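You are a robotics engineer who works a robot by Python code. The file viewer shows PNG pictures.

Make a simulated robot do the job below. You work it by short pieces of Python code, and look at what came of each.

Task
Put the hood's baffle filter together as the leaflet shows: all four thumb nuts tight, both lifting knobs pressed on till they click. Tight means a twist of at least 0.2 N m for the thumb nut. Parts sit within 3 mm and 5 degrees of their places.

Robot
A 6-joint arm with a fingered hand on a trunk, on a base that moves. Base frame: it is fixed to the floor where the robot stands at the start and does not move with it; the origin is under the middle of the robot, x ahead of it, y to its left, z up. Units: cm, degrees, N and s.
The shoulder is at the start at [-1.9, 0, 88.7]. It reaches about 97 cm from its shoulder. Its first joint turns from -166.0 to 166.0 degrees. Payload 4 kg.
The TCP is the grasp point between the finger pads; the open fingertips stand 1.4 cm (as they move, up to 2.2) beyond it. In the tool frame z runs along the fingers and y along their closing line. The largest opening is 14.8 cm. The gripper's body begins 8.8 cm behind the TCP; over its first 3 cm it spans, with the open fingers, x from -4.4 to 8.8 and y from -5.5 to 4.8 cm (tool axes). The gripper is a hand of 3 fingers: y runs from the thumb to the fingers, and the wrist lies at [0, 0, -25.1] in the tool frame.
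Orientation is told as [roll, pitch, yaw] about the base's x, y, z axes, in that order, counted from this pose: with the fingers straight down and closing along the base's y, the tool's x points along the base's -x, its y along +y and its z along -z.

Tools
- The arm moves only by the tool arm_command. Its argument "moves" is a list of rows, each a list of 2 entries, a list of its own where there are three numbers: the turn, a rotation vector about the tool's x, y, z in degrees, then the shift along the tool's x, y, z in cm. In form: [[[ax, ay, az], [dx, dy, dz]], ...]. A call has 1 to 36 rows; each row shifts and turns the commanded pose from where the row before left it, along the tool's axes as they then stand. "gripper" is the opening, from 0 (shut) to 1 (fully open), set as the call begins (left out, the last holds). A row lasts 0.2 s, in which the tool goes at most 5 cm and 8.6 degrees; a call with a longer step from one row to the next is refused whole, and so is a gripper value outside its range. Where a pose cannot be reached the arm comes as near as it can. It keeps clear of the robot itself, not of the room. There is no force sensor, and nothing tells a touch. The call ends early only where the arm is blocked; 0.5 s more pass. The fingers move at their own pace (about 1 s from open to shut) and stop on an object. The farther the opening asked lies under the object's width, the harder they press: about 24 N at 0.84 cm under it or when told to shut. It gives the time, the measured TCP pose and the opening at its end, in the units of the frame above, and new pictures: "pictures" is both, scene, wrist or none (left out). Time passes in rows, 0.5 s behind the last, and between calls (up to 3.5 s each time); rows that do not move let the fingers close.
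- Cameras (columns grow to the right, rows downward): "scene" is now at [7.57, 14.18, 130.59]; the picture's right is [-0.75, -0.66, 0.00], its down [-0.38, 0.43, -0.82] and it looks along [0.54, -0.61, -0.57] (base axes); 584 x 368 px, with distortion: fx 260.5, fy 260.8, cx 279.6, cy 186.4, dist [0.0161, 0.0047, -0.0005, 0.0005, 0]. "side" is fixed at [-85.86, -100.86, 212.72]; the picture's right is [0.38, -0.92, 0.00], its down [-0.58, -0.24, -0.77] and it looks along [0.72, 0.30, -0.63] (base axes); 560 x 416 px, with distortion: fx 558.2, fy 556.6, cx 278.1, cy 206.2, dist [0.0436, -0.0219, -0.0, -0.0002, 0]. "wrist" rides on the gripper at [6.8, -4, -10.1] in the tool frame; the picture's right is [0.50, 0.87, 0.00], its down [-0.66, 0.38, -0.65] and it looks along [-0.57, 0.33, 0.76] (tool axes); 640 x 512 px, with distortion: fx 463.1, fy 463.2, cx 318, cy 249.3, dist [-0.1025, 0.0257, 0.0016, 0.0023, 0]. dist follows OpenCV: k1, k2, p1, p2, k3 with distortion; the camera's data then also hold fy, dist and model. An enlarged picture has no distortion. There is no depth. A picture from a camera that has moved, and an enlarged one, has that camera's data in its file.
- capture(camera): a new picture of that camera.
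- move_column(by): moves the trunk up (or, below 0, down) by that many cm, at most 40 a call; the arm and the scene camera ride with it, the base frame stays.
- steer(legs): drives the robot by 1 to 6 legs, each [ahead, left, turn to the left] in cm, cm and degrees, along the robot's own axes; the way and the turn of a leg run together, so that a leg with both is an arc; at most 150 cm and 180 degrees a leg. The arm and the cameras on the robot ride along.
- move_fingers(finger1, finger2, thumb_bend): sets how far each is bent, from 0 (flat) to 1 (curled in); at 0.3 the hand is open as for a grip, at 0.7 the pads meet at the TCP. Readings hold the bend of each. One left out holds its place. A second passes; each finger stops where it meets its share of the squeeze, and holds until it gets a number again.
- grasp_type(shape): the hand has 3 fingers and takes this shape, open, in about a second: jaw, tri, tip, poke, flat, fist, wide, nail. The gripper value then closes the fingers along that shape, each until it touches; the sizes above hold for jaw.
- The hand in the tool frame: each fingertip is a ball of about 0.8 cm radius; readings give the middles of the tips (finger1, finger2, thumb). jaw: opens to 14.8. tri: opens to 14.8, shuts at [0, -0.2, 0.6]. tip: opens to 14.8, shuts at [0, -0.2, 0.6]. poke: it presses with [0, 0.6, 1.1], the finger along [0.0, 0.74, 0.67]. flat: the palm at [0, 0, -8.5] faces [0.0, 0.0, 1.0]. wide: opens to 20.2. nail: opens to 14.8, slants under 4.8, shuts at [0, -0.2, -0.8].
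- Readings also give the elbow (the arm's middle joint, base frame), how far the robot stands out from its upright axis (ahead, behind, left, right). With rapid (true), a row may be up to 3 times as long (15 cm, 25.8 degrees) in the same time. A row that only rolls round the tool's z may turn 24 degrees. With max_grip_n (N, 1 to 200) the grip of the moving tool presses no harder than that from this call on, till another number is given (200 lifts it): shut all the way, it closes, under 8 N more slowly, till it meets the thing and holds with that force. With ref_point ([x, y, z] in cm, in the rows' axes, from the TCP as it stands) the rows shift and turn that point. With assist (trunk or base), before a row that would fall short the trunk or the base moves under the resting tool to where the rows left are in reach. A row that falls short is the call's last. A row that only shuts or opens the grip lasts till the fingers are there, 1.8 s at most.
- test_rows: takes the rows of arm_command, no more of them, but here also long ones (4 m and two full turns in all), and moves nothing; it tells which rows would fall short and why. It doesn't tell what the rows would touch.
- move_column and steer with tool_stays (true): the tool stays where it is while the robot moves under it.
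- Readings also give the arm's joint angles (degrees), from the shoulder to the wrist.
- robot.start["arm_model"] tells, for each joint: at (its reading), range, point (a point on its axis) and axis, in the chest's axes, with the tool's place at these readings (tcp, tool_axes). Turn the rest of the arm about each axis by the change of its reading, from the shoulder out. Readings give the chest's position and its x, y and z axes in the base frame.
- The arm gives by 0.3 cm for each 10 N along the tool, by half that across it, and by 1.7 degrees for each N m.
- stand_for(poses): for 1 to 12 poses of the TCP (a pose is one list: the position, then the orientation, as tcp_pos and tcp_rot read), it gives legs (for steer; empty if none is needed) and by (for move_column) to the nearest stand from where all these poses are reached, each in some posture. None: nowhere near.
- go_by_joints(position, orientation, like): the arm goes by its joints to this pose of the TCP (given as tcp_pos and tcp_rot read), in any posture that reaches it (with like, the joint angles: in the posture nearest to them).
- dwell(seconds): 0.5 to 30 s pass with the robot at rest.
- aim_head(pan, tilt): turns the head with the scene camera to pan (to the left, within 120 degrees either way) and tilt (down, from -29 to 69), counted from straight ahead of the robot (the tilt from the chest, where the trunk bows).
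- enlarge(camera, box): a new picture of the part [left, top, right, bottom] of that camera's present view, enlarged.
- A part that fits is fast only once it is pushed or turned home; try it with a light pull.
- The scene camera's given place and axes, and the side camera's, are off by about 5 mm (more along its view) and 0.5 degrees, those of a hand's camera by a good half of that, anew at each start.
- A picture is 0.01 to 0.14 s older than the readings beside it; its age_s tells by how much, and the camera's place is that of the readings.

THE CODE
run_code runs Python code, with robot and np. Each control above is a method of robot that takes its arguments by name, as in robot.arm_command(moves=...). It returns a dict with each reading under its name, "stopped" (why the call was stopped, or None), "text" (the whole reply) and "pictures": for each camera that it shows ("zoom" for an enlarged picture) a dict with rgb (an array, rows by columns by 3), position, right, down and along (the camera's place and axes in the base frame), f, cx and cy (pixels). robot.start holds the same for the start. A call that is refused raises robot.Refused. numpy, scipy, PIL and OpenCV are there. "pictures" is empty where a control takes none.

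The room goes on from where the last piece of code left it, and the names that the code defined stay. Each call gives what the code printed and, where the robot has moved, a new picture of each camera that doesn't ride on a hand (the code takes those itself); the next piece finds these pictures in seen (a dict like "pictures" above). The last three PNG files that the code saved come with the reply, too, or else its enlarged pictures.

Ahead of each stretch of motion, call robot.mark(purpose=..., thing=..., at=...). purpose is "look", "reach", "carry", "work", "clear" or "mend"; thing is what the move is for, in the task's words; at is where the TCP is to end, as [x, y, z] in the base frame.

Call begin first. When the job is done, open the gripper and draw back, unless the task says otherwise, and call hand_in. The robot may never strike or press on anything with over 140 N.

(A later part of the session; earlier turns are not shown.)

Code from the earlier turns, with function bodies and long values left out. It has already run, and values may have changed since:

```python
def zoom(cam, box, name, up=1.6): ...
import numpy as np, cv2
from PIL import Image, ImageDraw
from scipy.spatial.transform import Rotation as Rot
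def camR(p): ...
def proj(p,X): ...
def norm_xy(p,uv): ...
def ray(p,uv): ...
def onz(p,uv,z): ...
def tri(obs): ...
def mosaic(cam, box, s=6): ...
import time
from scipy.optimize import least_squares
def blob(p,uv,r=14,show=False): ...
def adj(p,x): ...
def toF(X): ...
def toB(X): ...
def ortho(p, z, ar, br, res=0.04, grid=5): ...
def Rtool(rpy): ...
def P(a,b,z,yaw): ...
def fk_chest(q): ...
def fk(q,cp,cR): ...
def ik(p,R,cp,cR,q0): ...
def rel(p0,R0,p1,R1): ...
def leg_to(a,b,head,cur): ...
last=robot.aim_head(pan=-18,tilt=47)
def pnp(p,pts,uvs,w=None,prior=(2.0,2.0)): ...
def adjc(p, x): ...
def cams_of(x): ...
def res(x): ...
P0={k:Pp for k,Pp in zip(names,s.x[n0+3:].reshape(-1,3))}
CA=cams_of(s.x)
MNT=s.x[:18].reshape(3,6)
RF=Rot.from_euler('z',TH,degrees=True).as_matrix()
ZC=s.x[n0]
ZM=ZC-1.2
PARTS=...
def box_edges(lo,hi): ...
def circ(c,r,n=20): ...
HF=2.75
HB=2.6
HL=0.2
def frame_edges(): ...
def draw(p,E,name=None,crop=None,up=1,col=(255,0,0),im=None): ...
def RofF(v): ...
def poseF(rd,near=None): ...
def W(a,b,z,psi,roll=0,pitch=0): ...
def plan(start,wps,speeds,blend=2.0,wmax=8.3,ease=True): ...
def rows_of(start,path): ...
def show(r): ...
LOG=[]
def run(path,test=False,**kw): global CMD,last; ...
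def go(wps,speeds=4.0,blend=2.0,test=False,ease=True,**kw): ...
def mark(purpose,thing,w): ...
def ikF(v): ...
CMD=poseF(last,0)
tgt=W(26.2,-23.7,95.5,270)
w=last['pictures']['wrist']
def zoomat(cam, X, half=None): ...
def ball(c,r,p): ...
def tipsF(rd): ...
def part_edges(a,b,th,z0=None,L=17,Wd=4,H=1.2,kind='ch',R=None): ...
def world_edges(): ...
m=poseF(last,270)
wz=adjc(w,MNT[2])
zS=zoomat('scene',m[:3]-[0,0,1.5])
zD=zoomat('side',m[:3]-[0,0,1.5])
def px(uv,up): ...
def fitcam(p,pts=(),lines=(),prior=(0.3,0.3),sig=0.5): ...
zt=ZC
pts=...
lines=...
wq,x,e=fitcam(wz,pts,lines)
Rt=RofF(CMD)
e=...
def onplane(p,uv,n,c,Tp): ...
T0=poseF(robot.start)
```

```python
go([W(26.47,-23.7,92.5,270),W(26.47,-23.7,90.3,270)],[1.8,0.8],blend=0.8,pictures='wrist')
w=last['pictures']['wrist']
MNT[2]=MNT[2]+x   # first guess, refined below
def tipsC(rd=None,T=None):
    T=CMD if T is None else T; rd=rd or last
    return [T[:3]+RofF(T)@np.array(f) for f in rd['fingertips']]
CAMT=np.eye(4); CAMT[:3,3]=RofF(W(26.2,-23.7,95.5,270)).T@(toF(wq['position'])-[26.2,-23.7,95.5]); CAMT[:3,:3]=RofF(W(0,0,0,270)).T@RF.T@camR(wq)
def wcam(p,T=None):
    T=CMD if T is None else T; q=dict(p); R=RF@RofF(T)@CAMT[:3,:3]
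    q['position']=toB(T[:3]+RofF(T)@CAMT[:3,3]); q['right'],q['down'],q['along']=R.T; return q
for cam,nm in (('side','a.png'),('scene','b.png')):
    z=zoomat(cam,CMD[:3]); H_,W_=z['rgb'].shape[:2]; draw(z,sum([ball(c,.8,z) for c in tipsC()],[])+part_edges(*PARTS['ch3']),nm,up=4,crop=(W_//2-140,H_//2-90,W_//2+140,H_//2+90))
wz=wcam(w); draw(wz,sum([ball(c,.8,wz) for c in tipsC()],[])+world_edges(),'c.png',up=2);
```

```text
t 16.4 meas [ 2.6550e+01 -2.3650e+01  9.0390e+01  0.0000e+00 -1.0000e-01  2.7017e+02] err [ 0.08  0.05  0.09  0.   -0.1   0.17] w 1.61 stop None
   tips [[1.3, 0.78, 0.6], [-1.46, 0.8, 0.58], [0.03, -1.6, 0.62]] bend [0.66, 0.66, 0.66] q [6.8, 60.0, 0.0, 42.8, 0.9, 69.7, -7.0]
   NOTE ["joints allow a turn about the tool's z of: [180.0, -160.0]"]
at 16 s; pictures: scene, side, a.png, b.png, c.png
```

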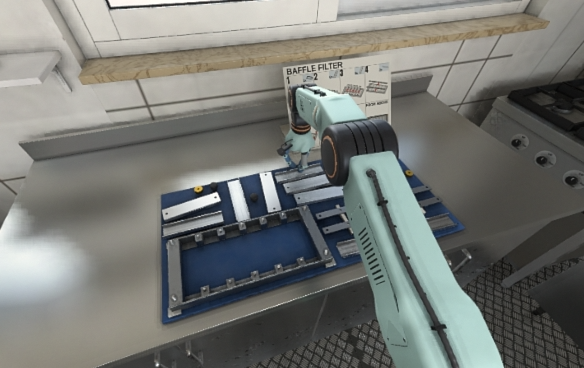

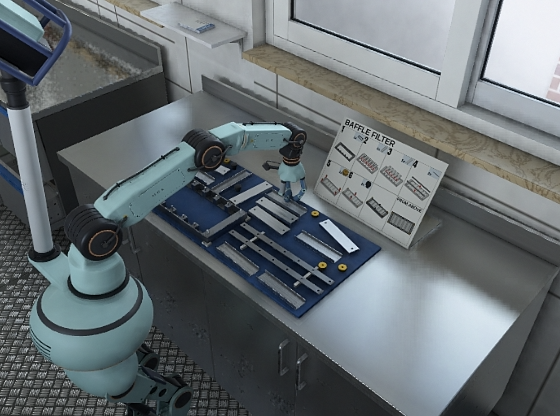

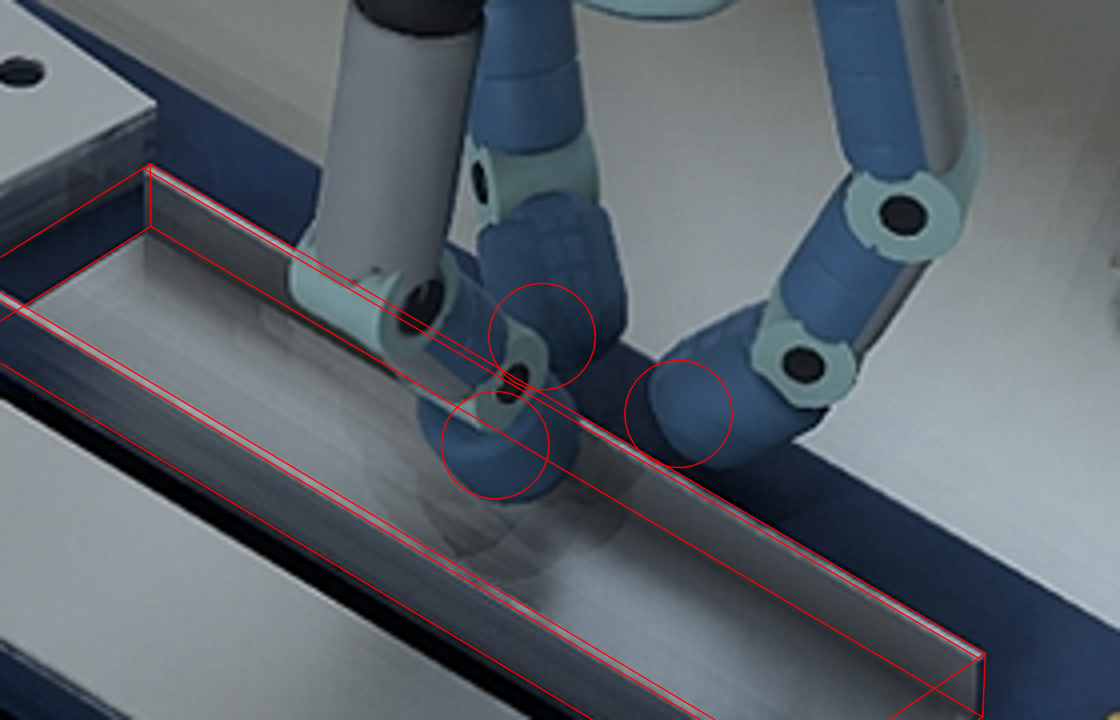

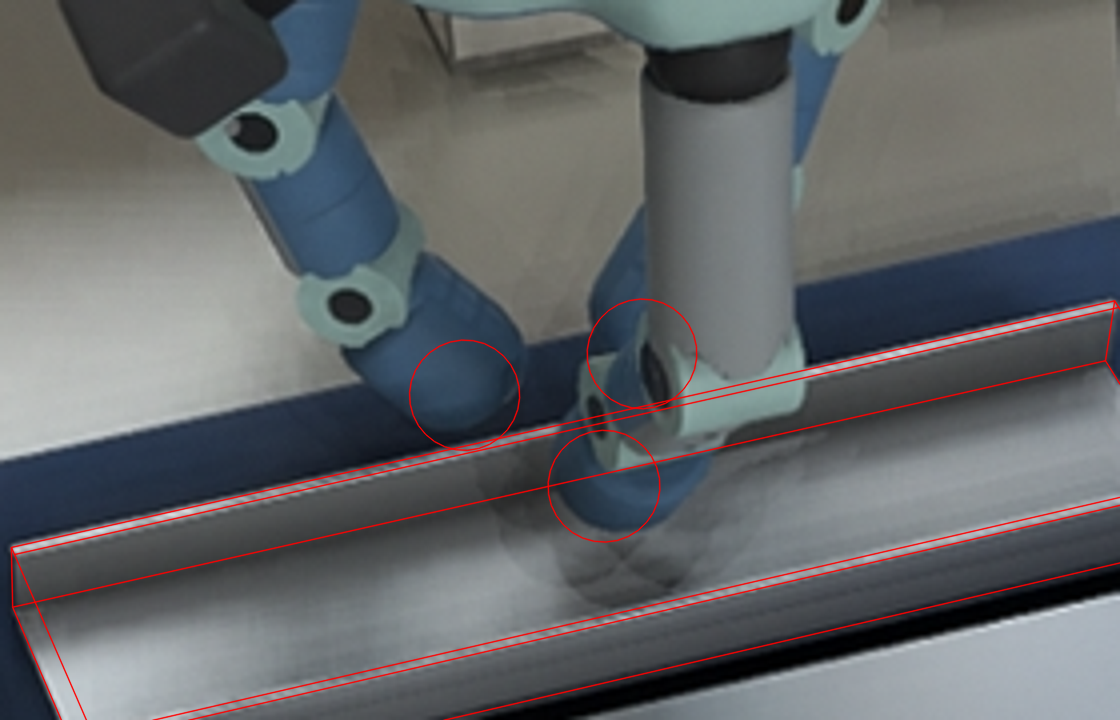

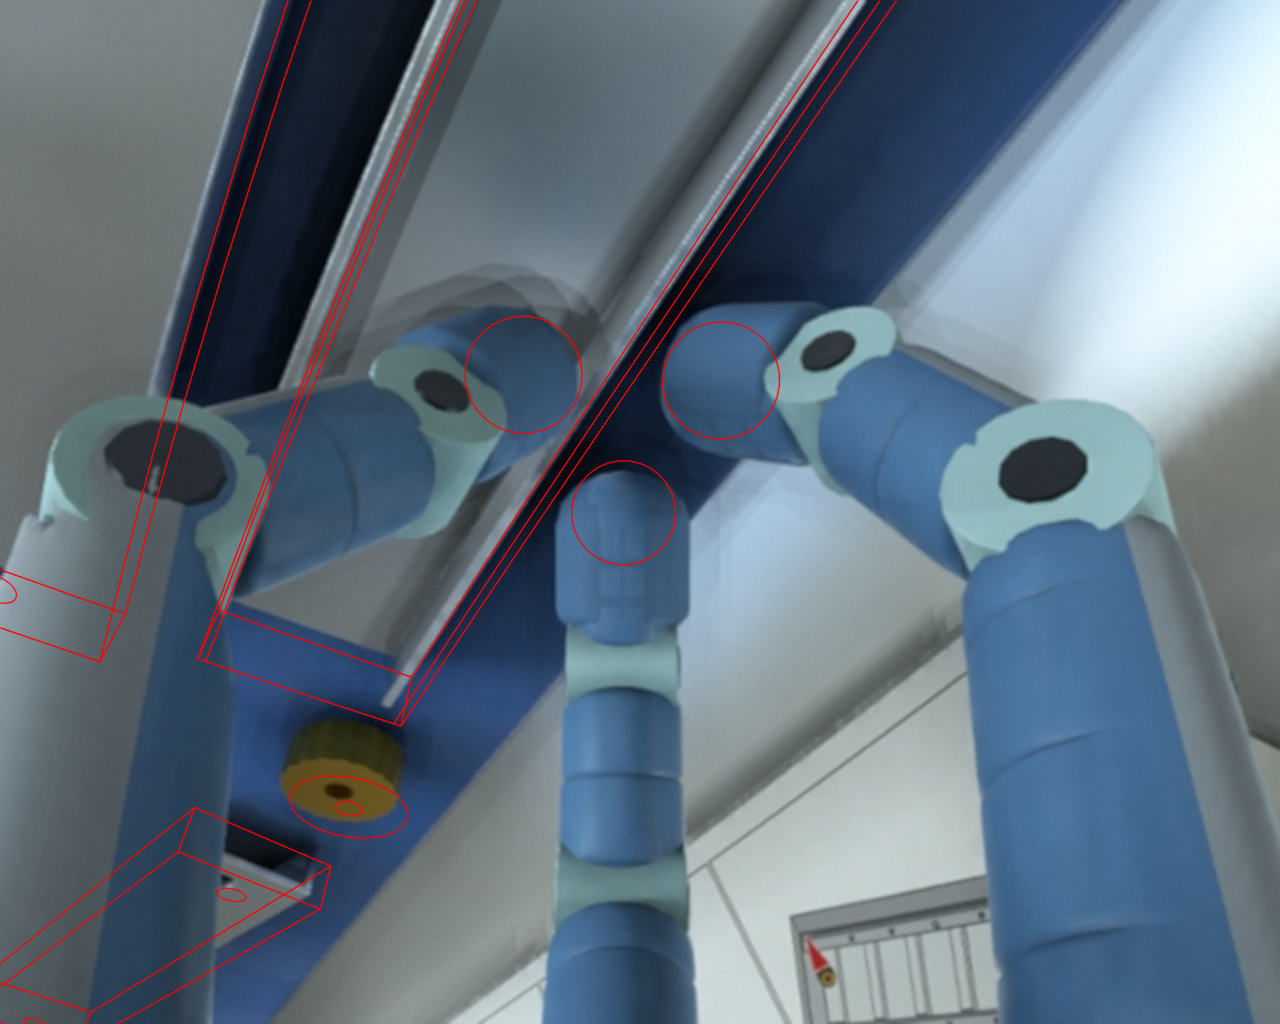

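```python
w2=robot.capture(camera='wrist')['pictures']['wrist']; wz=wcam(w2)
pts=[(toF(P0['n2']),blob(w2,px((338,791),2),10)),([26.135,-32.2,zt],px((387,706),2)),([*PARTS['c5'][:2],zt]+Rot.from_euler('z',PARTS['c5'][2],degrees=True).as_matrix()@[8.5,-2,0],px((310,894),2))]
lines=[([26.135,0,zt],[26.135,-33,zt],px((846,10),2)),([26.135,0,zt],[26.135,-33,zt],px((680,260),2)),([22.285,0,zt],[22.285,-33,zt],px((441,10),2)),([22.285,0,zt],[22.285,-33,zt],px((291,375),2)),([20.57,0,zt],[20.57,-33,zt],px((156,390),2)),([20.57,0,zt],[20.57,-33,zt],px((265,10),2))]
wq2,x2,e=fitcam(wz,pts,lines); print(x2.round(2),e.round(1))
def tool_from_cam(q,near):
    Rc=RF.T@camR(q); R=Rc@CAMT[:3,:3].T; p=toF(q['position'])-R@CAMT[:3,3]
    e=Rot.from_matrix(R@np.diag([-1.,1,-1])).as_euler('xyz',degrees=True); e[2]+=360*np.round((near-e[2])/360); return np.r_[p,e]
print((tool_from_cam(wq2,270)-CMD).round(2))
print('same picture?',np.abs(w2['rgb'].astype(float)-w['rgb']).mean())
for c,rd in LOG:
    cp=np.array(rd['chest position']); cR=np.array(rd['chest axes']).T
    print(c[:3],'fk',(toF(fk(rd['joint angles'],cp,cR)[0])-c[:3]).round(2),'read',(toF(rd['tcp_pos'])-c[:3]).round(2),'cam',(toF(rd['pictures']['wrist']['position'])-c[:3]-RofF(c)@[6.8,-4,-10.1]).round(2), rd['chest position'])
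print((toF(w2['position'])-CMD[:3]-RofF(CMD)@[6.8,-4,-10.1]).round(2))
draw(wq2,world_edges(),'c.png',up=1.5);
```

```text
[ 0.15  0.32 -0.12 -0.01  0.22 -0.18] [ 0.3  0.1 -0.2  0.   0.3 -0.1  0.4 -0.5 -0.2  0.  -0.5  0.4]
[ 0.25 -0.05  0.3   0.05  0.02  0.28]
same picture? 4.130271402994792
[ 26.2 -23.7  95.5] fk [-0.02  0.04 -0.06] read [-0.17  0.14 -0.11] cam [-0.05 -0.   -0.12] [-4.37, -10.74, 113.3]
[ 26.47 -23.7   90.3 ] fk [0.21 0.06 0.16] read [0.08 0.05 0.09] cam [ 0.09 -0.11  0.08] [-4.38, -10.74, 113.3]
[ 0.09 -0.11  0.08]
at 16 s; pictures: c.png
```

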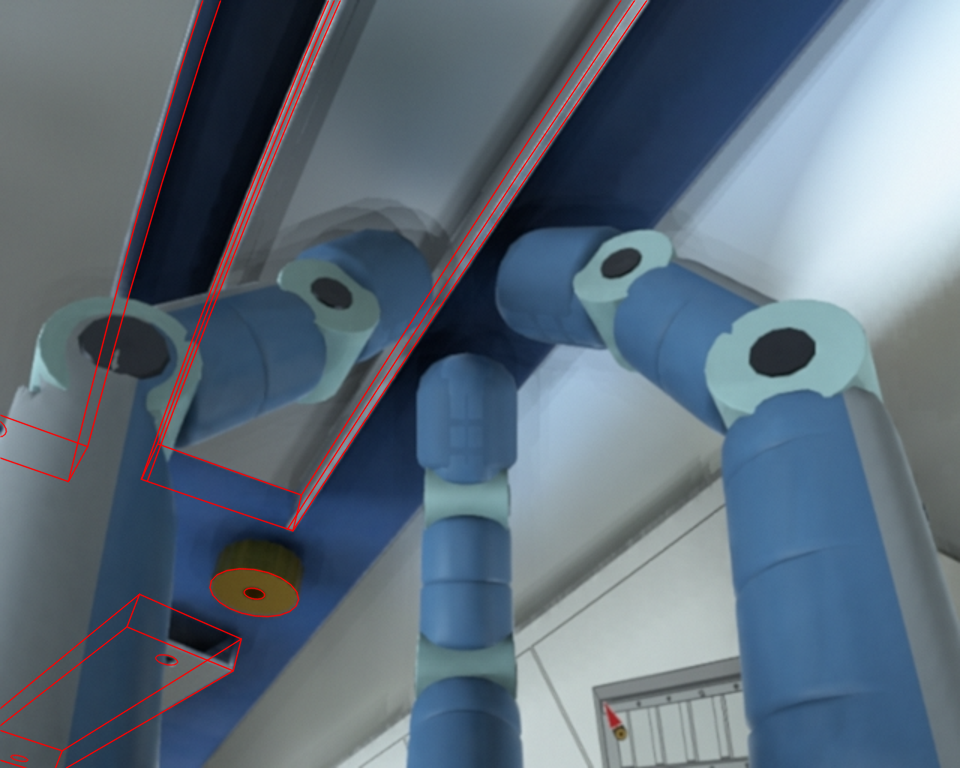

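```python
go([W(26.27,-23.7,89.8,270)],0.3,pictures='wrist')
w=last['pictures']['wrist']; wz=wcam(w)
draw(wz,world_edges(),'c.png',up=2)
z=zoomat('side',CMD[:3]); H_,W_=z['rgb'].shape[:2]; draw(z,[],'a.png',up=4,crop=(W_//2-140,H_//2-90,W_//2+140,H_//2+90));
```

```text
t 17.1 meas [ 2.6390e+01 -2.3670e+01  8.9930e+01  0.0000e+00 -1.0000e-01  2.7017e+02] err [ 0.12  0.03  0.13  0.   -0.1   0.17] w 1.61 stop None
   tips [[1.3, 0.78, 0.6], [-1.46, 0.8, 0.58], [0.03, -1.6, 0.62]] bend [0.66, 0.66, 0.66] q [6.9, 59.8, 0.0, 44.1, 0.9, 68.6, -7.1]
   NOTE ["joints allow a turn about the tool's z of: [180.0, -160.0]"]
at 17 s; pictures: scene, side, c.png, a.png
```

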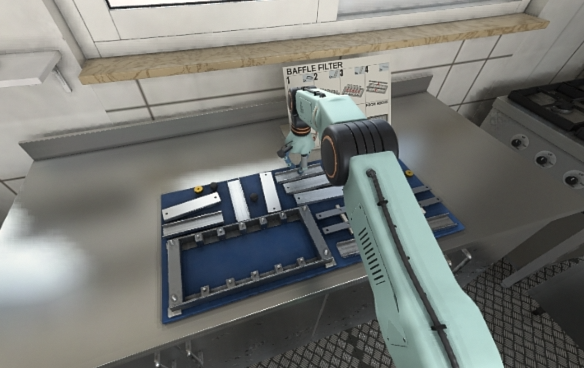

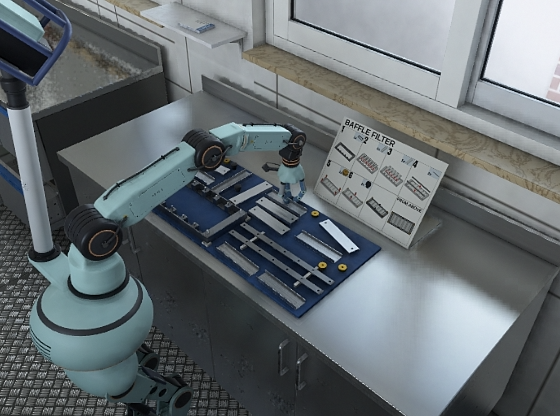

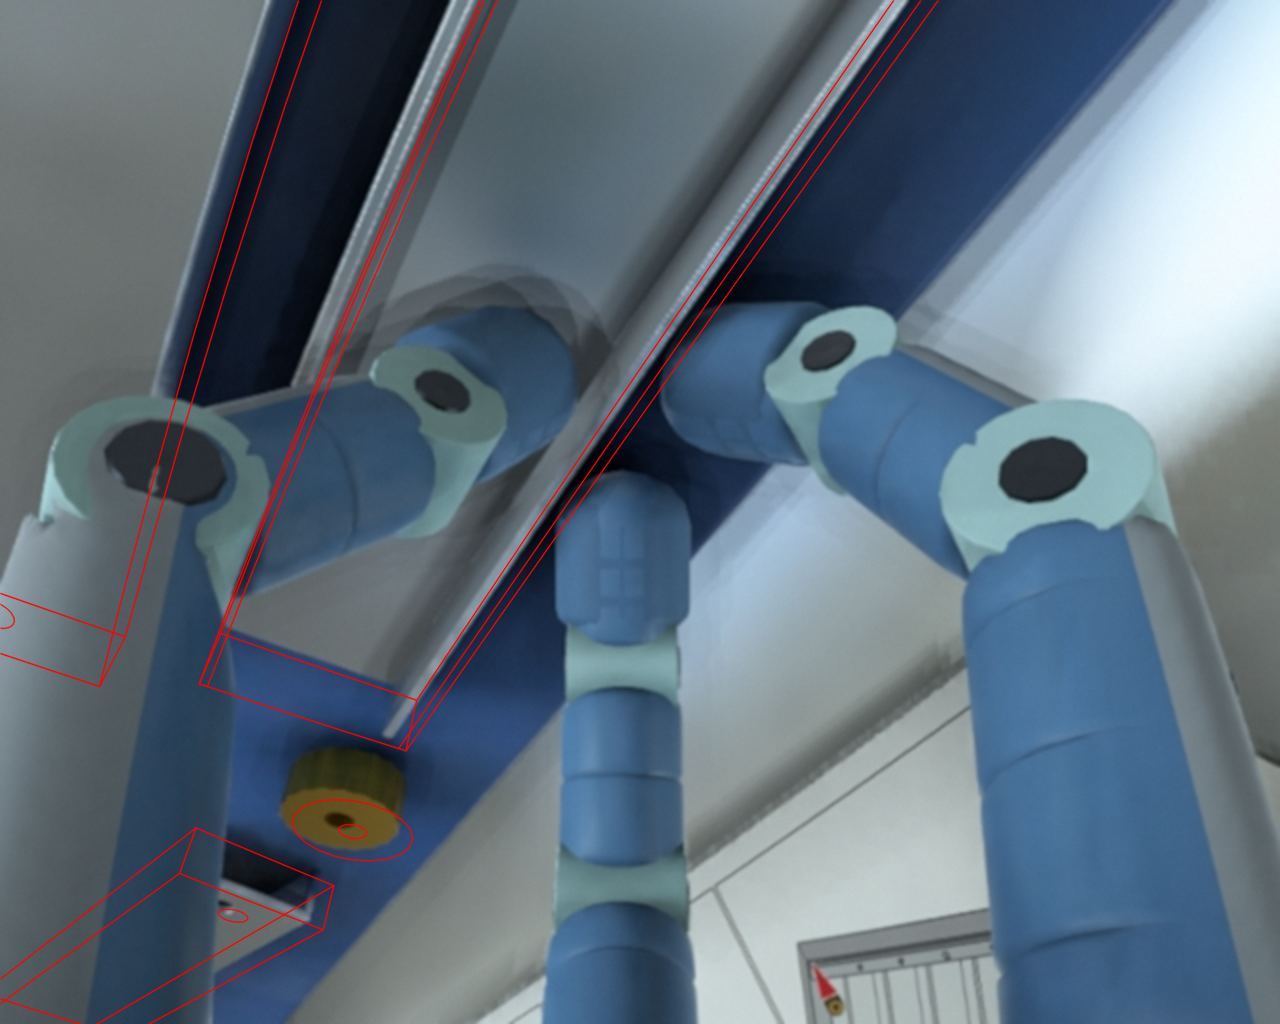

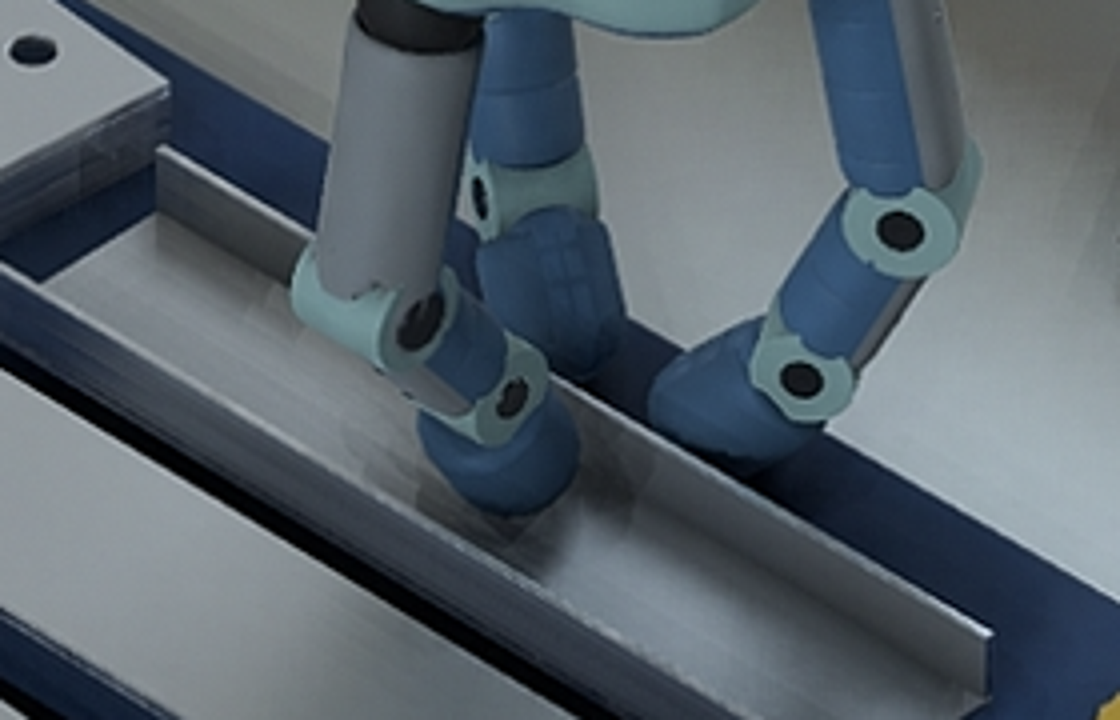

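```python
from scipy.ndimage import map_coordinates, gaussian_filter1d, gaussian_filter
from scipy.optimize import minimize
def Rz(t): return Rot.from_euler('z',t,degrees=True).as_matrix()
def Rv(v): return Rot.from_euler('xyz',v[3:6],degrees=True).as_matrix()
# ---- solids: local boxes and edges; a pose is (a,b,z of the underside's middle, roll,pitch,yaw)
def seg(A,B): return (np.array(A,float),np.array(B,float))
def solid(kind):
    if kind=='ch':
        bx=[([-8.5,-2,0],[8.5,2,.15]),([-8.5,-2,0],[8.5,-1.85,1.2]),([-8.5,1.85,0],[8.5,2,1.2])]
        prof=[(-2,0),(-2,1.2),(-1.85,1.2),(-1.85,.15),(1.85,.15),(1.85,1.2),(2,1.2),(2,0)]
    elif kind=='c':
        bx=[([-8.5,-2,1.05],[8.5,2,1.2]),([-8.5,-2,0],[8.5,-1.85,1.2]),([-8.5,1.85,0],[8.5,2,1.2])]
        prof=[(-2,1.2),(-2,0),(-1.85,0),(-1.85,1.05),(1.85,1.05),(1.85,0),(2,0),(2,1.2)]
    if kind in('ch','c'):
        E=[seg([-8.5,y,z],[8.5,y,z]) for y,z in prof if not (kind=='ch' and z==.15)]
        for x in(-8.5,8.5): E+=[seg([x,*prof[i]],[x,*prof[(i+1)%8]]) for i in range(8)]
        if kind=='c': E+=circ([7.4,0,1.2],.375)+circ([-7.4,0,1.2],.375)
        return bx,E
    if kind=='b':
        E=box_edges([-19.7,-1,0],[19.7,1,.3])
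        for x in (-18.6,-12,-6,0,6,12,18.6): E+=circ([x,0,.3],.375)
        return [([-19.7,-1,0],[19.7,1,.3])],E
    if kind=='n': return [([-1.1,-1.1,0],[1.1,1.1,1.2])],circ([0,0,1.2],1.27,30)+circ([0,0,1.2],.32)
    if kind=='k': return [([-1.2,-1.2,.9],[1.2,1.2,2.2])],[]
    if kind=='frame':
        bx=[([8.6,-20.1,0],[8.9,20.1,HF]),([-8.9,-20.1,0],[-8.6,20.1,HF]),([-8.6,17.1,0],[8.6,20.1,HF]),([-8.6,-20.1,0],[8.6,-17.1,HF]),([6.4,-17.1,0],[8.6,17.1,HL]),([-8.6,-17.1,0],[-6.4,17.1,HL])]
        E=box_edges([-8.9,-20.1,0],[8.9,20.1,HF])+box_edges([-8.6,-17.1,0],[8.6,17.1,HF])
        for sg in(-1,1):
            E+=[seg([sg*6.4,-17.1,HL],[sg*6.4,17.1,HL]),seg([sg*8.6,-17.1,HL],[sg*8.6,17.1,HL])]
            for b in(-12,-6,0,6,12):
                lo,hi=[min(sg*6.4,sg*8.6),b-.9,HL],[max(sg*6.4,sg*8.6),b+.9,HB]; bx.append((lo,hi)); E+=box_edges(lo,hi)
        return bx,E
SOL={k:solid(k) for k in('ch','c','b','n','k','frame')}
def kind(k): return 'frame' if k=='frame' else k.rstrip('0123456789')
POSE={'frame':np.array([0,0,ZM,0,0,0.])}
for k,v in PARTS.items(): POSE[k]=np.array([v[0],v[1],ZM+(1.0 if k[0]=='b' else 0),0,0,v[2]],float)
for k in('n1','n2','n3','n4'): c=toF(P0[k]); POSE[k]=np.array([c[0],c[1],ZM,0,0,0.])
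for k,(a,b,c) in {'k1':((431,200),(680,143),(366,266)),'k2':((716,227),(702,275),(609,333))}.items():
    X,e=tri([(CA['S'],a),(CA['D'],b),(CA['T'],c)]); X=toF(X); print(k,X.round(2),np.round(e,2)); POSE[k]=np.array([X[0],X[1],ZM,0,0,0.])
PINS=[(sg*7.4,b,HB,3.5 if b else 4.0) for sg in(-1,1) for b in(-12,-6,0,6,12)]+[(sg*7.4,b,HF,4.42) for sg in(-1,1) for b in(-18.6,18.6)]
def finger_pts(tip):
    r=np.hypot(tip[0],tip[1]); u=np.array([tip[0],tip[1],0])/max(r,1e-6); t=(r-1.6)/6.6
    return [u*3.8+[0,0,-9.2],u*(4.7+1.94*t)+[0,0,-4.15-.85*t*t],u*(3.2+4.62*t)+[0,0,-1.2-.65*t],np.array(tip)]
def hand_caps(T,rd,wrist=False):
    R=RofF(T); f=lambda x:T[:3]+R@np.array(x,float); C=[]
    for tip in rd['fingertips']:
        q=finger_pts(tip); C+=[(f(q[0]),f(q[1]),1.4),(f(q[1]),f(q[2]),1.3),(f(q[2]),f(q[3]),1.15)]
    if not wrist:
        el=toF(rd['elbow']); sh=toF(np.array(rd['chest position'])+np.array(rd['chest axes']).T@[3,0,0])
        C+=[(f([0,0,-12]),f([0,0,-13]),5.8),(f([0,0,-13]),f([0,0,-25]),5),(f([4,-2.4,-12]),f([7.3,-4.3,-11]),2.1),(f([0,0,-25]),el,7),(el,sh,8)]
    return C
def visible(o,X,caps,skip=()):
    D=X-o; L=np.linalg.norm(D,axis=1); d=D/L[:,None]; vis=np.ones(len(X),bool)
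    for k,v in POSE.items():
        if k in skip: continue
        R=Rv(v); ol=(o-v[:3])@R; dl=d@R; dl=np.where(np.abs(dl)<1e-9,1e-9,dl)
        for lo,hi in SOL[kind(k)][0]:
            t1=(np.array(lo)+.015-ol)/dl; t2=(np.array(hi)-.015-ol)/dl
            tn=np.minimum(t1,t2).max(1); tf=np.maximum(t1,t2).min(1); vis&=~((tn<tf)&(tn<L-.03)&(tf>0))
    for A,B,r in caps:
        for c in np.linspace(A,B,max(2,int(np.linalg.norm(B-A)/(r*.5))+1)):
            t=np.clip((c-o)@d.T,0,L); vis&=np.linalg.norm(o+d*t[:,None]-c,axis=1)>r
    return vis
def edges_of(k,o=None):
    v=POSE[k]; R=Rv(v); E=[(R@A+v[:3],R@B+v[:3]) for A,B in SOL[kind(k)][1]]
    if k=='frame' and o is not None:
        for a,b,z0,z1 in PINS:
            d=np.array([a,b])+v[:2]-o[:2]; n=np.array([-d[1],d[0]])/np.linalg.norm(d)*.3
            for s_ in(-1,1): E.append(seg(R@[a+s_*n[0],b+s_*n[1],z0]+v[:3],R@[a+s_*n[0],b+s_*n[1],z1-.1]+v[:3]))
            E+=[(R@A+v[:3],R@B+v[:3]) for A,B in circ([a,b,z1],.22,10)]
    return E
def samples(p,keys,caps,step=4):
    o=toF(p['position']); H_,W_=p['rgb'].shape[:2]; X=[];Tn=[]
    for k in keys:
        for A,B in edges_of(k,o):
            L=np.linalg.norm(B-A); dist=max(8,np.linalg.norm(o-(A+np.clip((o-A)@(B-A)/L**2,0,1)*(B-A))))
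            n=max(1,int(L*p['f']/dist/step)); t=(np.arange(n)+.5)/n
            X.append(A+np.outer(t,B-A)); Tn.append(np.tile((B-A)/L,(n,1)))
    if not X: return np.zeros((0,3)),np.zeros((0,3))
    X=np.vstack(X);Tn=np.vstack(Tn); c=(toB(X)-p['position'])@camR(p)
    ok=(c[:,2]>2)&(np.hypot(c[:,0],c[:,1])<1.6*c[:,2]); X,Tn=X[ok],Tn[ok]
    if not len(X): return X,Tn
    uv=proj(p,toB(X)); ok=(uv[:,0]>4)&(uv[:,0]<W_-5)&(uv[:,1]>4)&(uv[:,1]<H_-5); X,Tn=X[ok],Tn[ok]
    if not len(X): return X,Tn
    ok=visible(o,X,caps); return X[ok],Tn[ok]
def profiles(p,X,Tn,R):
    uv=proj(p,toB(X)); t=proj(p,toB(X+Tn*.05))-uv; t/=np.linalg.norm(t,axis=1)[:,None]+1e-12; n=np.stack([-t[:,1],t[:,0]],1)
    if 'log' not in p: p['log']=np.log(p['rgb'].astype(np.float32)+25)
    s=np.arange(-R,R+.01,.25); acc=0
    for k in(-1.5,-.5,.5,1.5):
        Q=uv[:,None,:]+n[:,None,:]*s[None,:,None]+t[:,None,:]*k
        acc=acc+np.stack([map_coordinates(p['log'][...,c],[Q[...,1],Q[...,0]],order=1,mode='nearest') for c in range(3)],-1)/4
    g=np.linalg.norm(gaussian_filter1d(acc,2.6,axis=1,order=1),axis=2)*4
    return uv,n,np.sqrt(g+.03)
def search(G,J,R,sig,gain=3.0,x0=None,seed=0):
    # G: profiles, J: pixels per unit; maximise the summed edge strength with a gaussian prior
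    rng=np.random.default_rng(seed); N=len(G); idx=np.arange(N); sig=np.array(sig,float); Js=J*sig
    def sc(Gs,Y):
        s=np.clip((Y@Js.T+R)*4,0,G.shape[1]-1.001); i=s.astype(int); f=s-i
        return (Gs[idx,i]*(1-f)+Gs[idx,i+1]*f).sum(-1)*gain-.5*(Y**2).sum(-1)
    Y=rng.normal(size=(1500,len(sig)))*rng.uniform(.2,1.3,(1500,1)); Y[0]=0
    cands=[]
    Gs=gaussian_filter1d(G,6,axis=1); Y=Y[np.argsort(-sc(Gs,Y))[:6]]; Y=np.vstack([Y,np.zeros(len(sig))])
    A=Js.T@Js/N+np.eye(len(sig))*.3; Wm=np.linalg.inv(np.linalg.cholesky(A)).T
    G2=gaussian_filter1d(G,2,axis=1)
    for y in Y:
        for GG in(Gs,G2,G):
            dG=np.gradient(GG,axis=1)*4
            def f(u):
                yy=y+Wm@u; s=np.clip((Js@yy+R)*4,0,G.shape[1]-1.001); i=s.astype(int); fr=s-i
                val=(GG[idx,i]*(1-fr)+GG[idx,i+1]*fr).sum()*gain-.5*yy@yy
                gr=Js.T@(dG[idx,i]*(1-fr)+dG[idx,i+1]*fr)*gain-yy
                return -val/N*10,-(Wm.T@gr)/N*10
            y=y+Wm@minimize(f,np.zeros(len(sig)),jac=True,method='L-BFGS-B',options=dict(maxiter=40)).x
        cands.append((sc(G,y[None])[0],y))
    v,y=max(cands,key=lambda c:c[0]); return y*sig,v/gain/N
def fit_camera(p,keys,caps,sig,R=16,passes=2):
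    for it in range(passes):
        X,Tn=samples(p,keys,caps)
        if len(X)<15: return p,0,0
        uv,n,G=profiles(p,X,Tn,R)
        J=np.stack([((proj(adjc(p,np.eye(6)[i]*.01),toB(X))-uv)*n).sum(1)/.01 for i in range(6)],1)
        x,v=search(G,J,R,np.array(sig)*(1 if it==0 else .4)); p=adjc(p,x)
    return p,round(v,3),len(X)
def overlay(p,keys,caps,up=2,crop=None,col=(255,0,0),im=None):
    if crop is None: crop=(0,0,p['rgb'].shape[1],p['rgb'].shape[0])
    if im is None: im=np.array(Image.fromarray(p['rgb']).crop(crop).resize((int((crop[2]-crop[0])*up),int((crop[3]-crop[1])*up)),Image.BICUBIC))
    X,Tn=samples(p,keys,caps,step=3.5)
    if len(X):
        for u in (proj(p,toB(X))-crop[:2]+.5)*up-.5: cv2.circle(im,(int(round(u[0]*16)),int(round(u[1]*16))),10,col,-1,cv2.LINE_AA,4)
    return im
t0=time.time()
caps=hand_caps(CMD,last,True)
q2,v,n=fit_camera(wcam(w2,LOG[1][0]),list(POSE),hand_caps(LOG[1][0],last,True),[.25]*3+[.3]*3,R=20); print((tool_from_cam(q2,270)-LOG[1][0]).round(2),v,n)
q1,v,n=fit_camera(wcam(LOG[0][1]['pictures']['wrist'],LOG[0][0]),list(POSE),hand_caps(LOG[0][0],last,True),[.25]*3+[.3]*3,R=20); print((tool_from_cam(q1,270)-LOG[0][0]).round(2),v,n)
q3,v,n=fit_camera(wz,list(POSE),caps,[.25]*3+[.3]*3,R=20); print((tool_from_cam(q3,270)-CMD).round(2),v,n,time.time()-t0)
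Image.fromarray(overlay(q3,list(POSE),caps)).save('a.png')
```

```text
k1 [26.24  5.42 90.77] [0.02 0.03 0.02]
k2 [17.63 -5.91 90.79] [0.03 0.03 0.01]
[ 0.29 -0.26  0.12 -1.11 -0.17  0.41] 0.579 560
[ 0.06 -0.06 -0.15 -0.37 -0.29  0.  ] 0.615 516
[ 0.3  -0.22  0.02 -1.09 -0.1   0.44] 0.571 574 2.111790657043457
at 17 s; pictures: a.png
```

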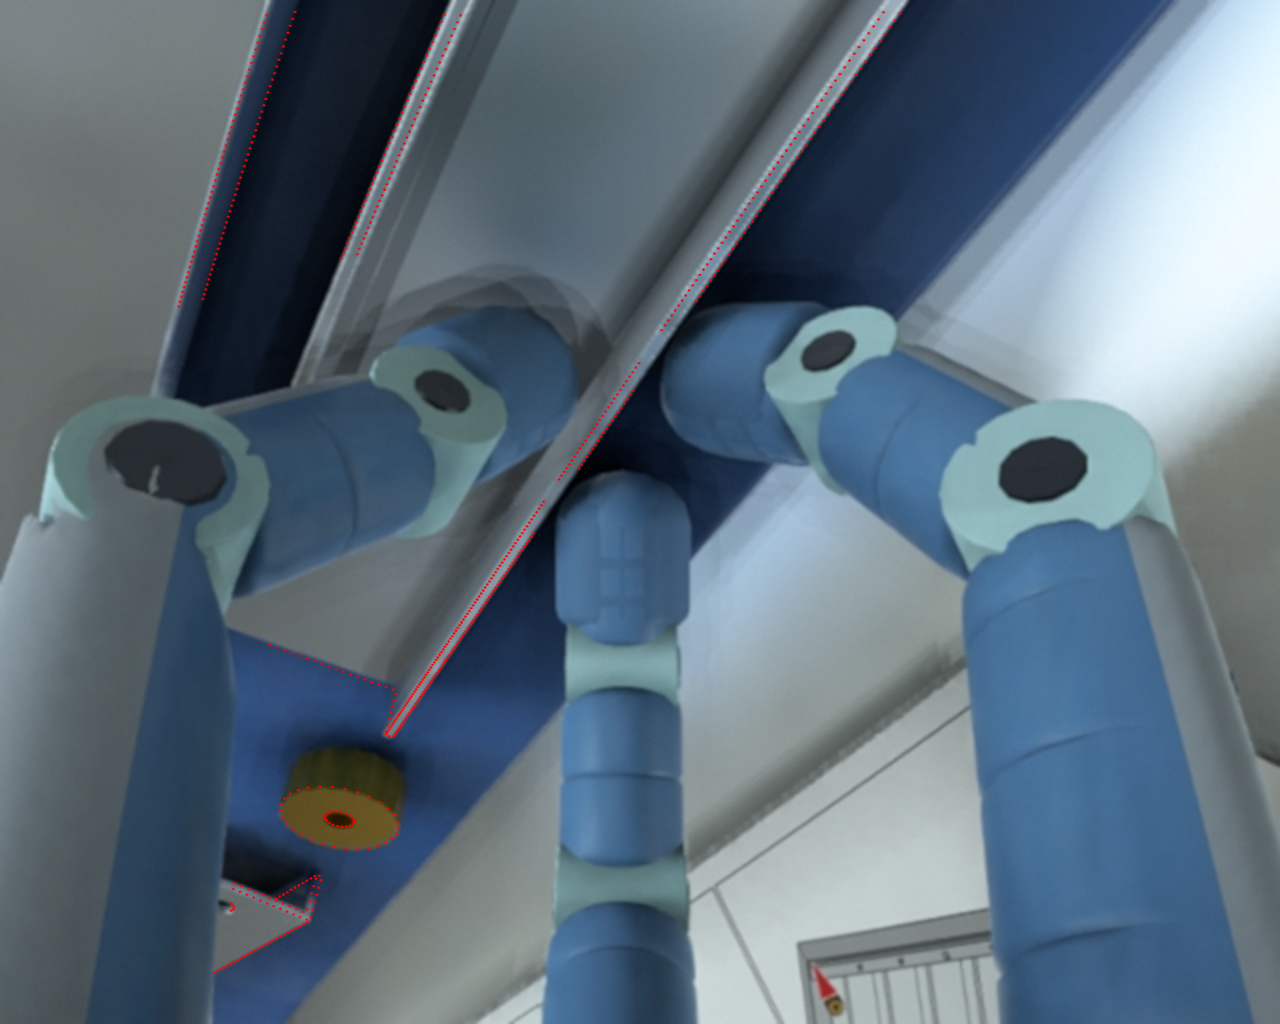

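```python
def hand_pose(rd=None,T=None,keys=None,pic=None,sig=(.25,.06),R=20,ret=False):
    rd=rd or last; T=CMD if T is None else T
    m=poseF(rd,T[5]); pic=pic or rd['pictures']['wrist']
    keys=[k for k in POSE if k!=HELD] if keys is None else keys
    q,v,n=fit_camera(wcam(pic,m),keys,hand_caps(m,rd,True),[sig[0]]*3+[sig[1]]*3,R=R)
    Tv=tool_from_cam(q,T[5]); print('   vision',Tv.round(2),'-cmd',(Tv-T).round(2),'-read',(Tv-m).round(2),v,n)
    return Tv,q
HELD=None
go([W(26.25,-23.7,89.5,270)],0.3,pictures='wrist')
for c,rd in LOG: Tv,q=hand_pose(rd,c,sig=(.25,.02))
z=zoomat('side',CMD[:3]); H_,W_=z['rgb'].shape[:2]; draw(z,[],'a.png',up=4,crop=(W_//2-140,H_//2-90,W_//2+140,H_//2+90));
Image.fromarray(overlay(q,list(POSE),hand_caps(Tv,last,True),up=1.5)).save('b.png')
```

```text
t 17.9 meas [ 2.6430e+01 -2.3730e+01  8.9840e+01  0.0000e+00 -1.0000e-01  2.7017e+02] err [ 0.18 -0.03  0.34  0.   -0.1   0.17] w 1.75 stop None
   tips [[1.3, 0.78, 0.6], [-1.46, 0.8, 0.58], [0.02, -1.39, 0.52]] bend [0.66, 0.66, 0.65] q [6.9, 59.9, 0.0, 44.2, 0.9, 68.5, -7.1]
   NOTE ["joints allow a turn about the tool's z of: [180.0, -160.0]"]
   vision [ 2.6220e+01 -2.3840e+01  9.5380e+01  1.0000e-02 -1.1000e-01  2.6981e+02] -cmd [ 0.02 -0.14 -0.12  0.01 -0.11 -0.19] -read [ 0.19 -0.28 -0.01  0.01 -0.01  0.04] 0.586 505
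   vision [ 2.6730e+01 -2.3880e+01  9.0480e+01 -1.0000e-02 -1.2000e-01  2.7023e+02] -cmd [ 0.26 -0.18  0.18 -0.01 -0.12  0.23] -read [ 0.18 -0.22  0.09 -0.01 -0.02  0.06] 0.571 550
   vision [ 2.6550e+01 -2.3780e+01  8.9870e+01 -1.0000e-02 -1.3000e-01  2.7025e+02] -cmd [ 0.28 -0.08  0.07 -0.01 -0.13  0.25] -read [ 0.16 -0.12 -0.06 -0.01 -0.03  0.08] 0.555 595
   vision [ 2.6440e+01 -2.3850e+01  8.9770e+01 -1.0000e-02 -1.3000e-01  2.7025e+02] -cmd [ 0.19 -0.15  0.27 -0.01 -0.13  0.25] -read [ 0.01 -0.12 -0.07 -0.01 -0.03  0.08] 0.575 593
at 18 s; pictures: scene, side, a.png, b.png
```

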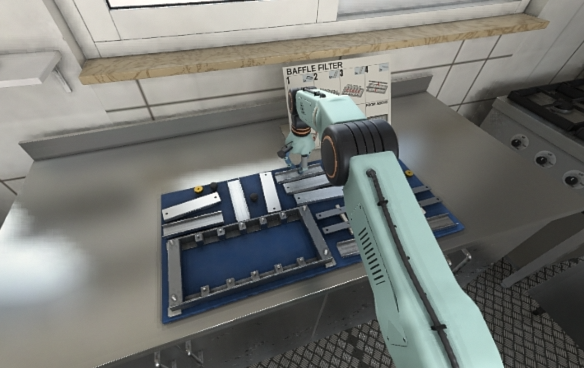

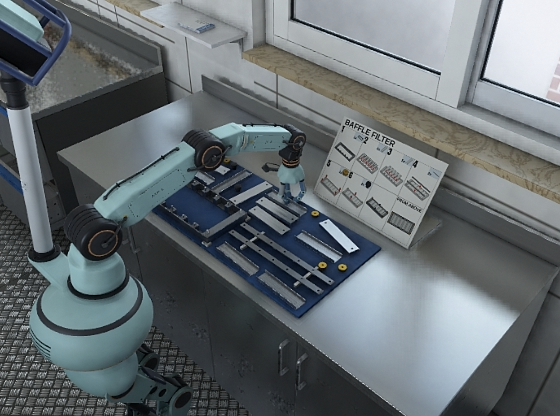

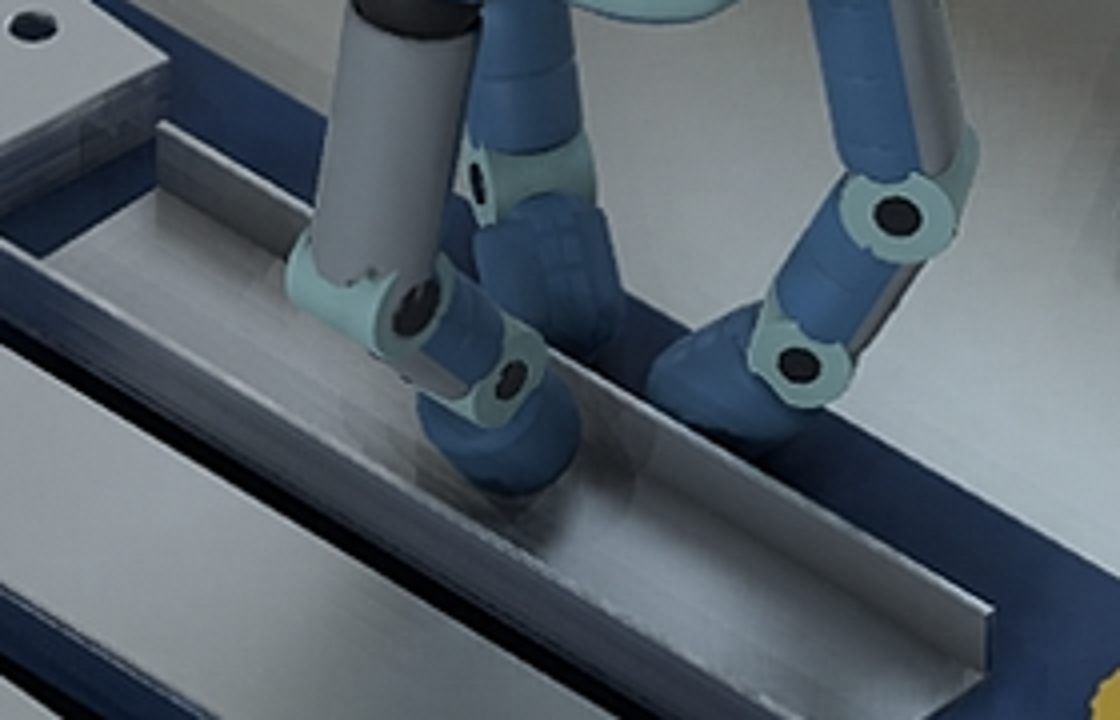

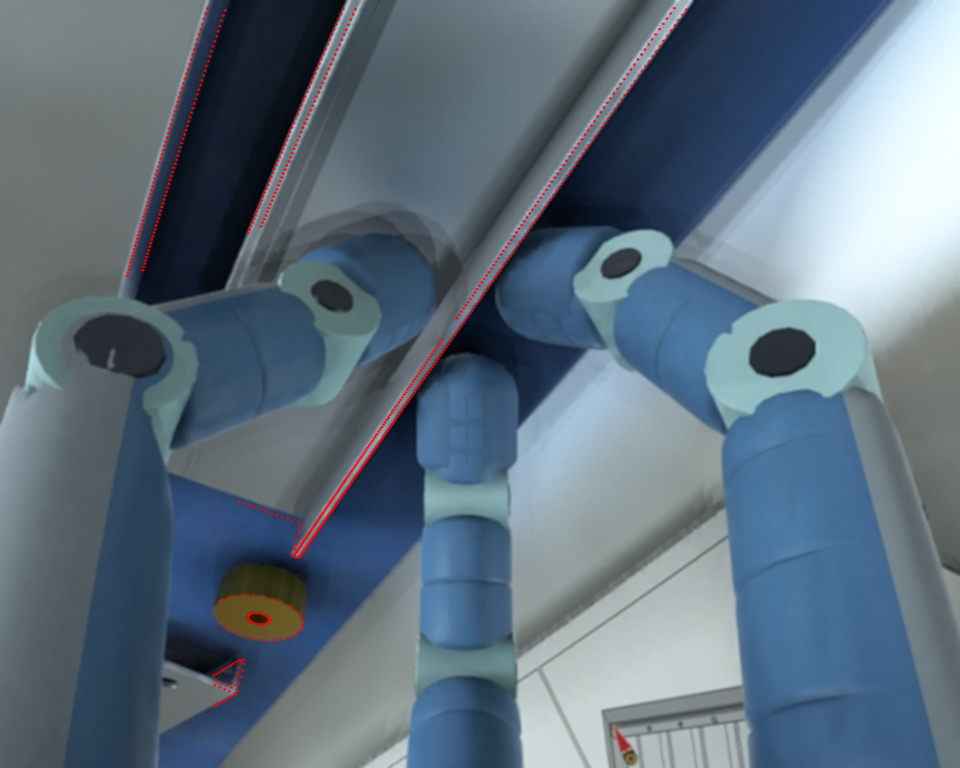

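```python
np.set_printoptions(suppress=True,linewidth=160)
mark('reach','first channel',CMD)
run([W(26.25,-23.7,89.65,270)]*4,gripper=0,max_grip_n=16,pictures='wrist')
a=last['pictures']['wrist']['rgb']
mark('carry','first channel',W(0,-12.8,90.1,360))
go([W(26.25,-23.7,93.5,270)],1.0,pictures='wrist')
Image.fromarray(np.hstack([a,last['pictures']['wrist']['rgb']])).save('b.png')
z=zoomat('side',CMD[:3]-[1.5,0,0]); draw(z,[],'a.png',up=2);
```

```text
t 19.2 meas [ 26.33 -23.81  89.75   0.    -0.1  270.17] err [ 0.08 -0.11  0.1   0.   -0.1   0.17] w 0.3 stop None
   tips [[0.43, 0.43, 0.46], [-0.62, 0.4, 0.49], [0.05, -0.79, 0.48]] bend [0.71, 0.71, 0.69] q [6.9, 60.1, 0.0, 43.8, 0.9, 68.7, -7.1]
   NOTE ["joints allow a turn about the tool's z of: [180.0, -160.0]"]
t 20.6 meas [ 26.31 -23.65  93.63   0.1   -0.1  270.17] err [ 0.06  0.05  0.13  0.1  -0.1   0.17] w 0.27 stop None
   tips [[0.43, 0.43, 0.46], [-0.62, 0.4, 0.49], [0.05, -0.79, 0.48]] bend [0.71, 0.71, 0.69] q [6.8, 57.4, 0.0, 42.8, 0.9, 72.3, -7.0]
   NOTE ["joints allow a turn about the tool's z of: [180.0, -160.0]"]
at 21 s; pictures: scene, side, b.png, a.png
```

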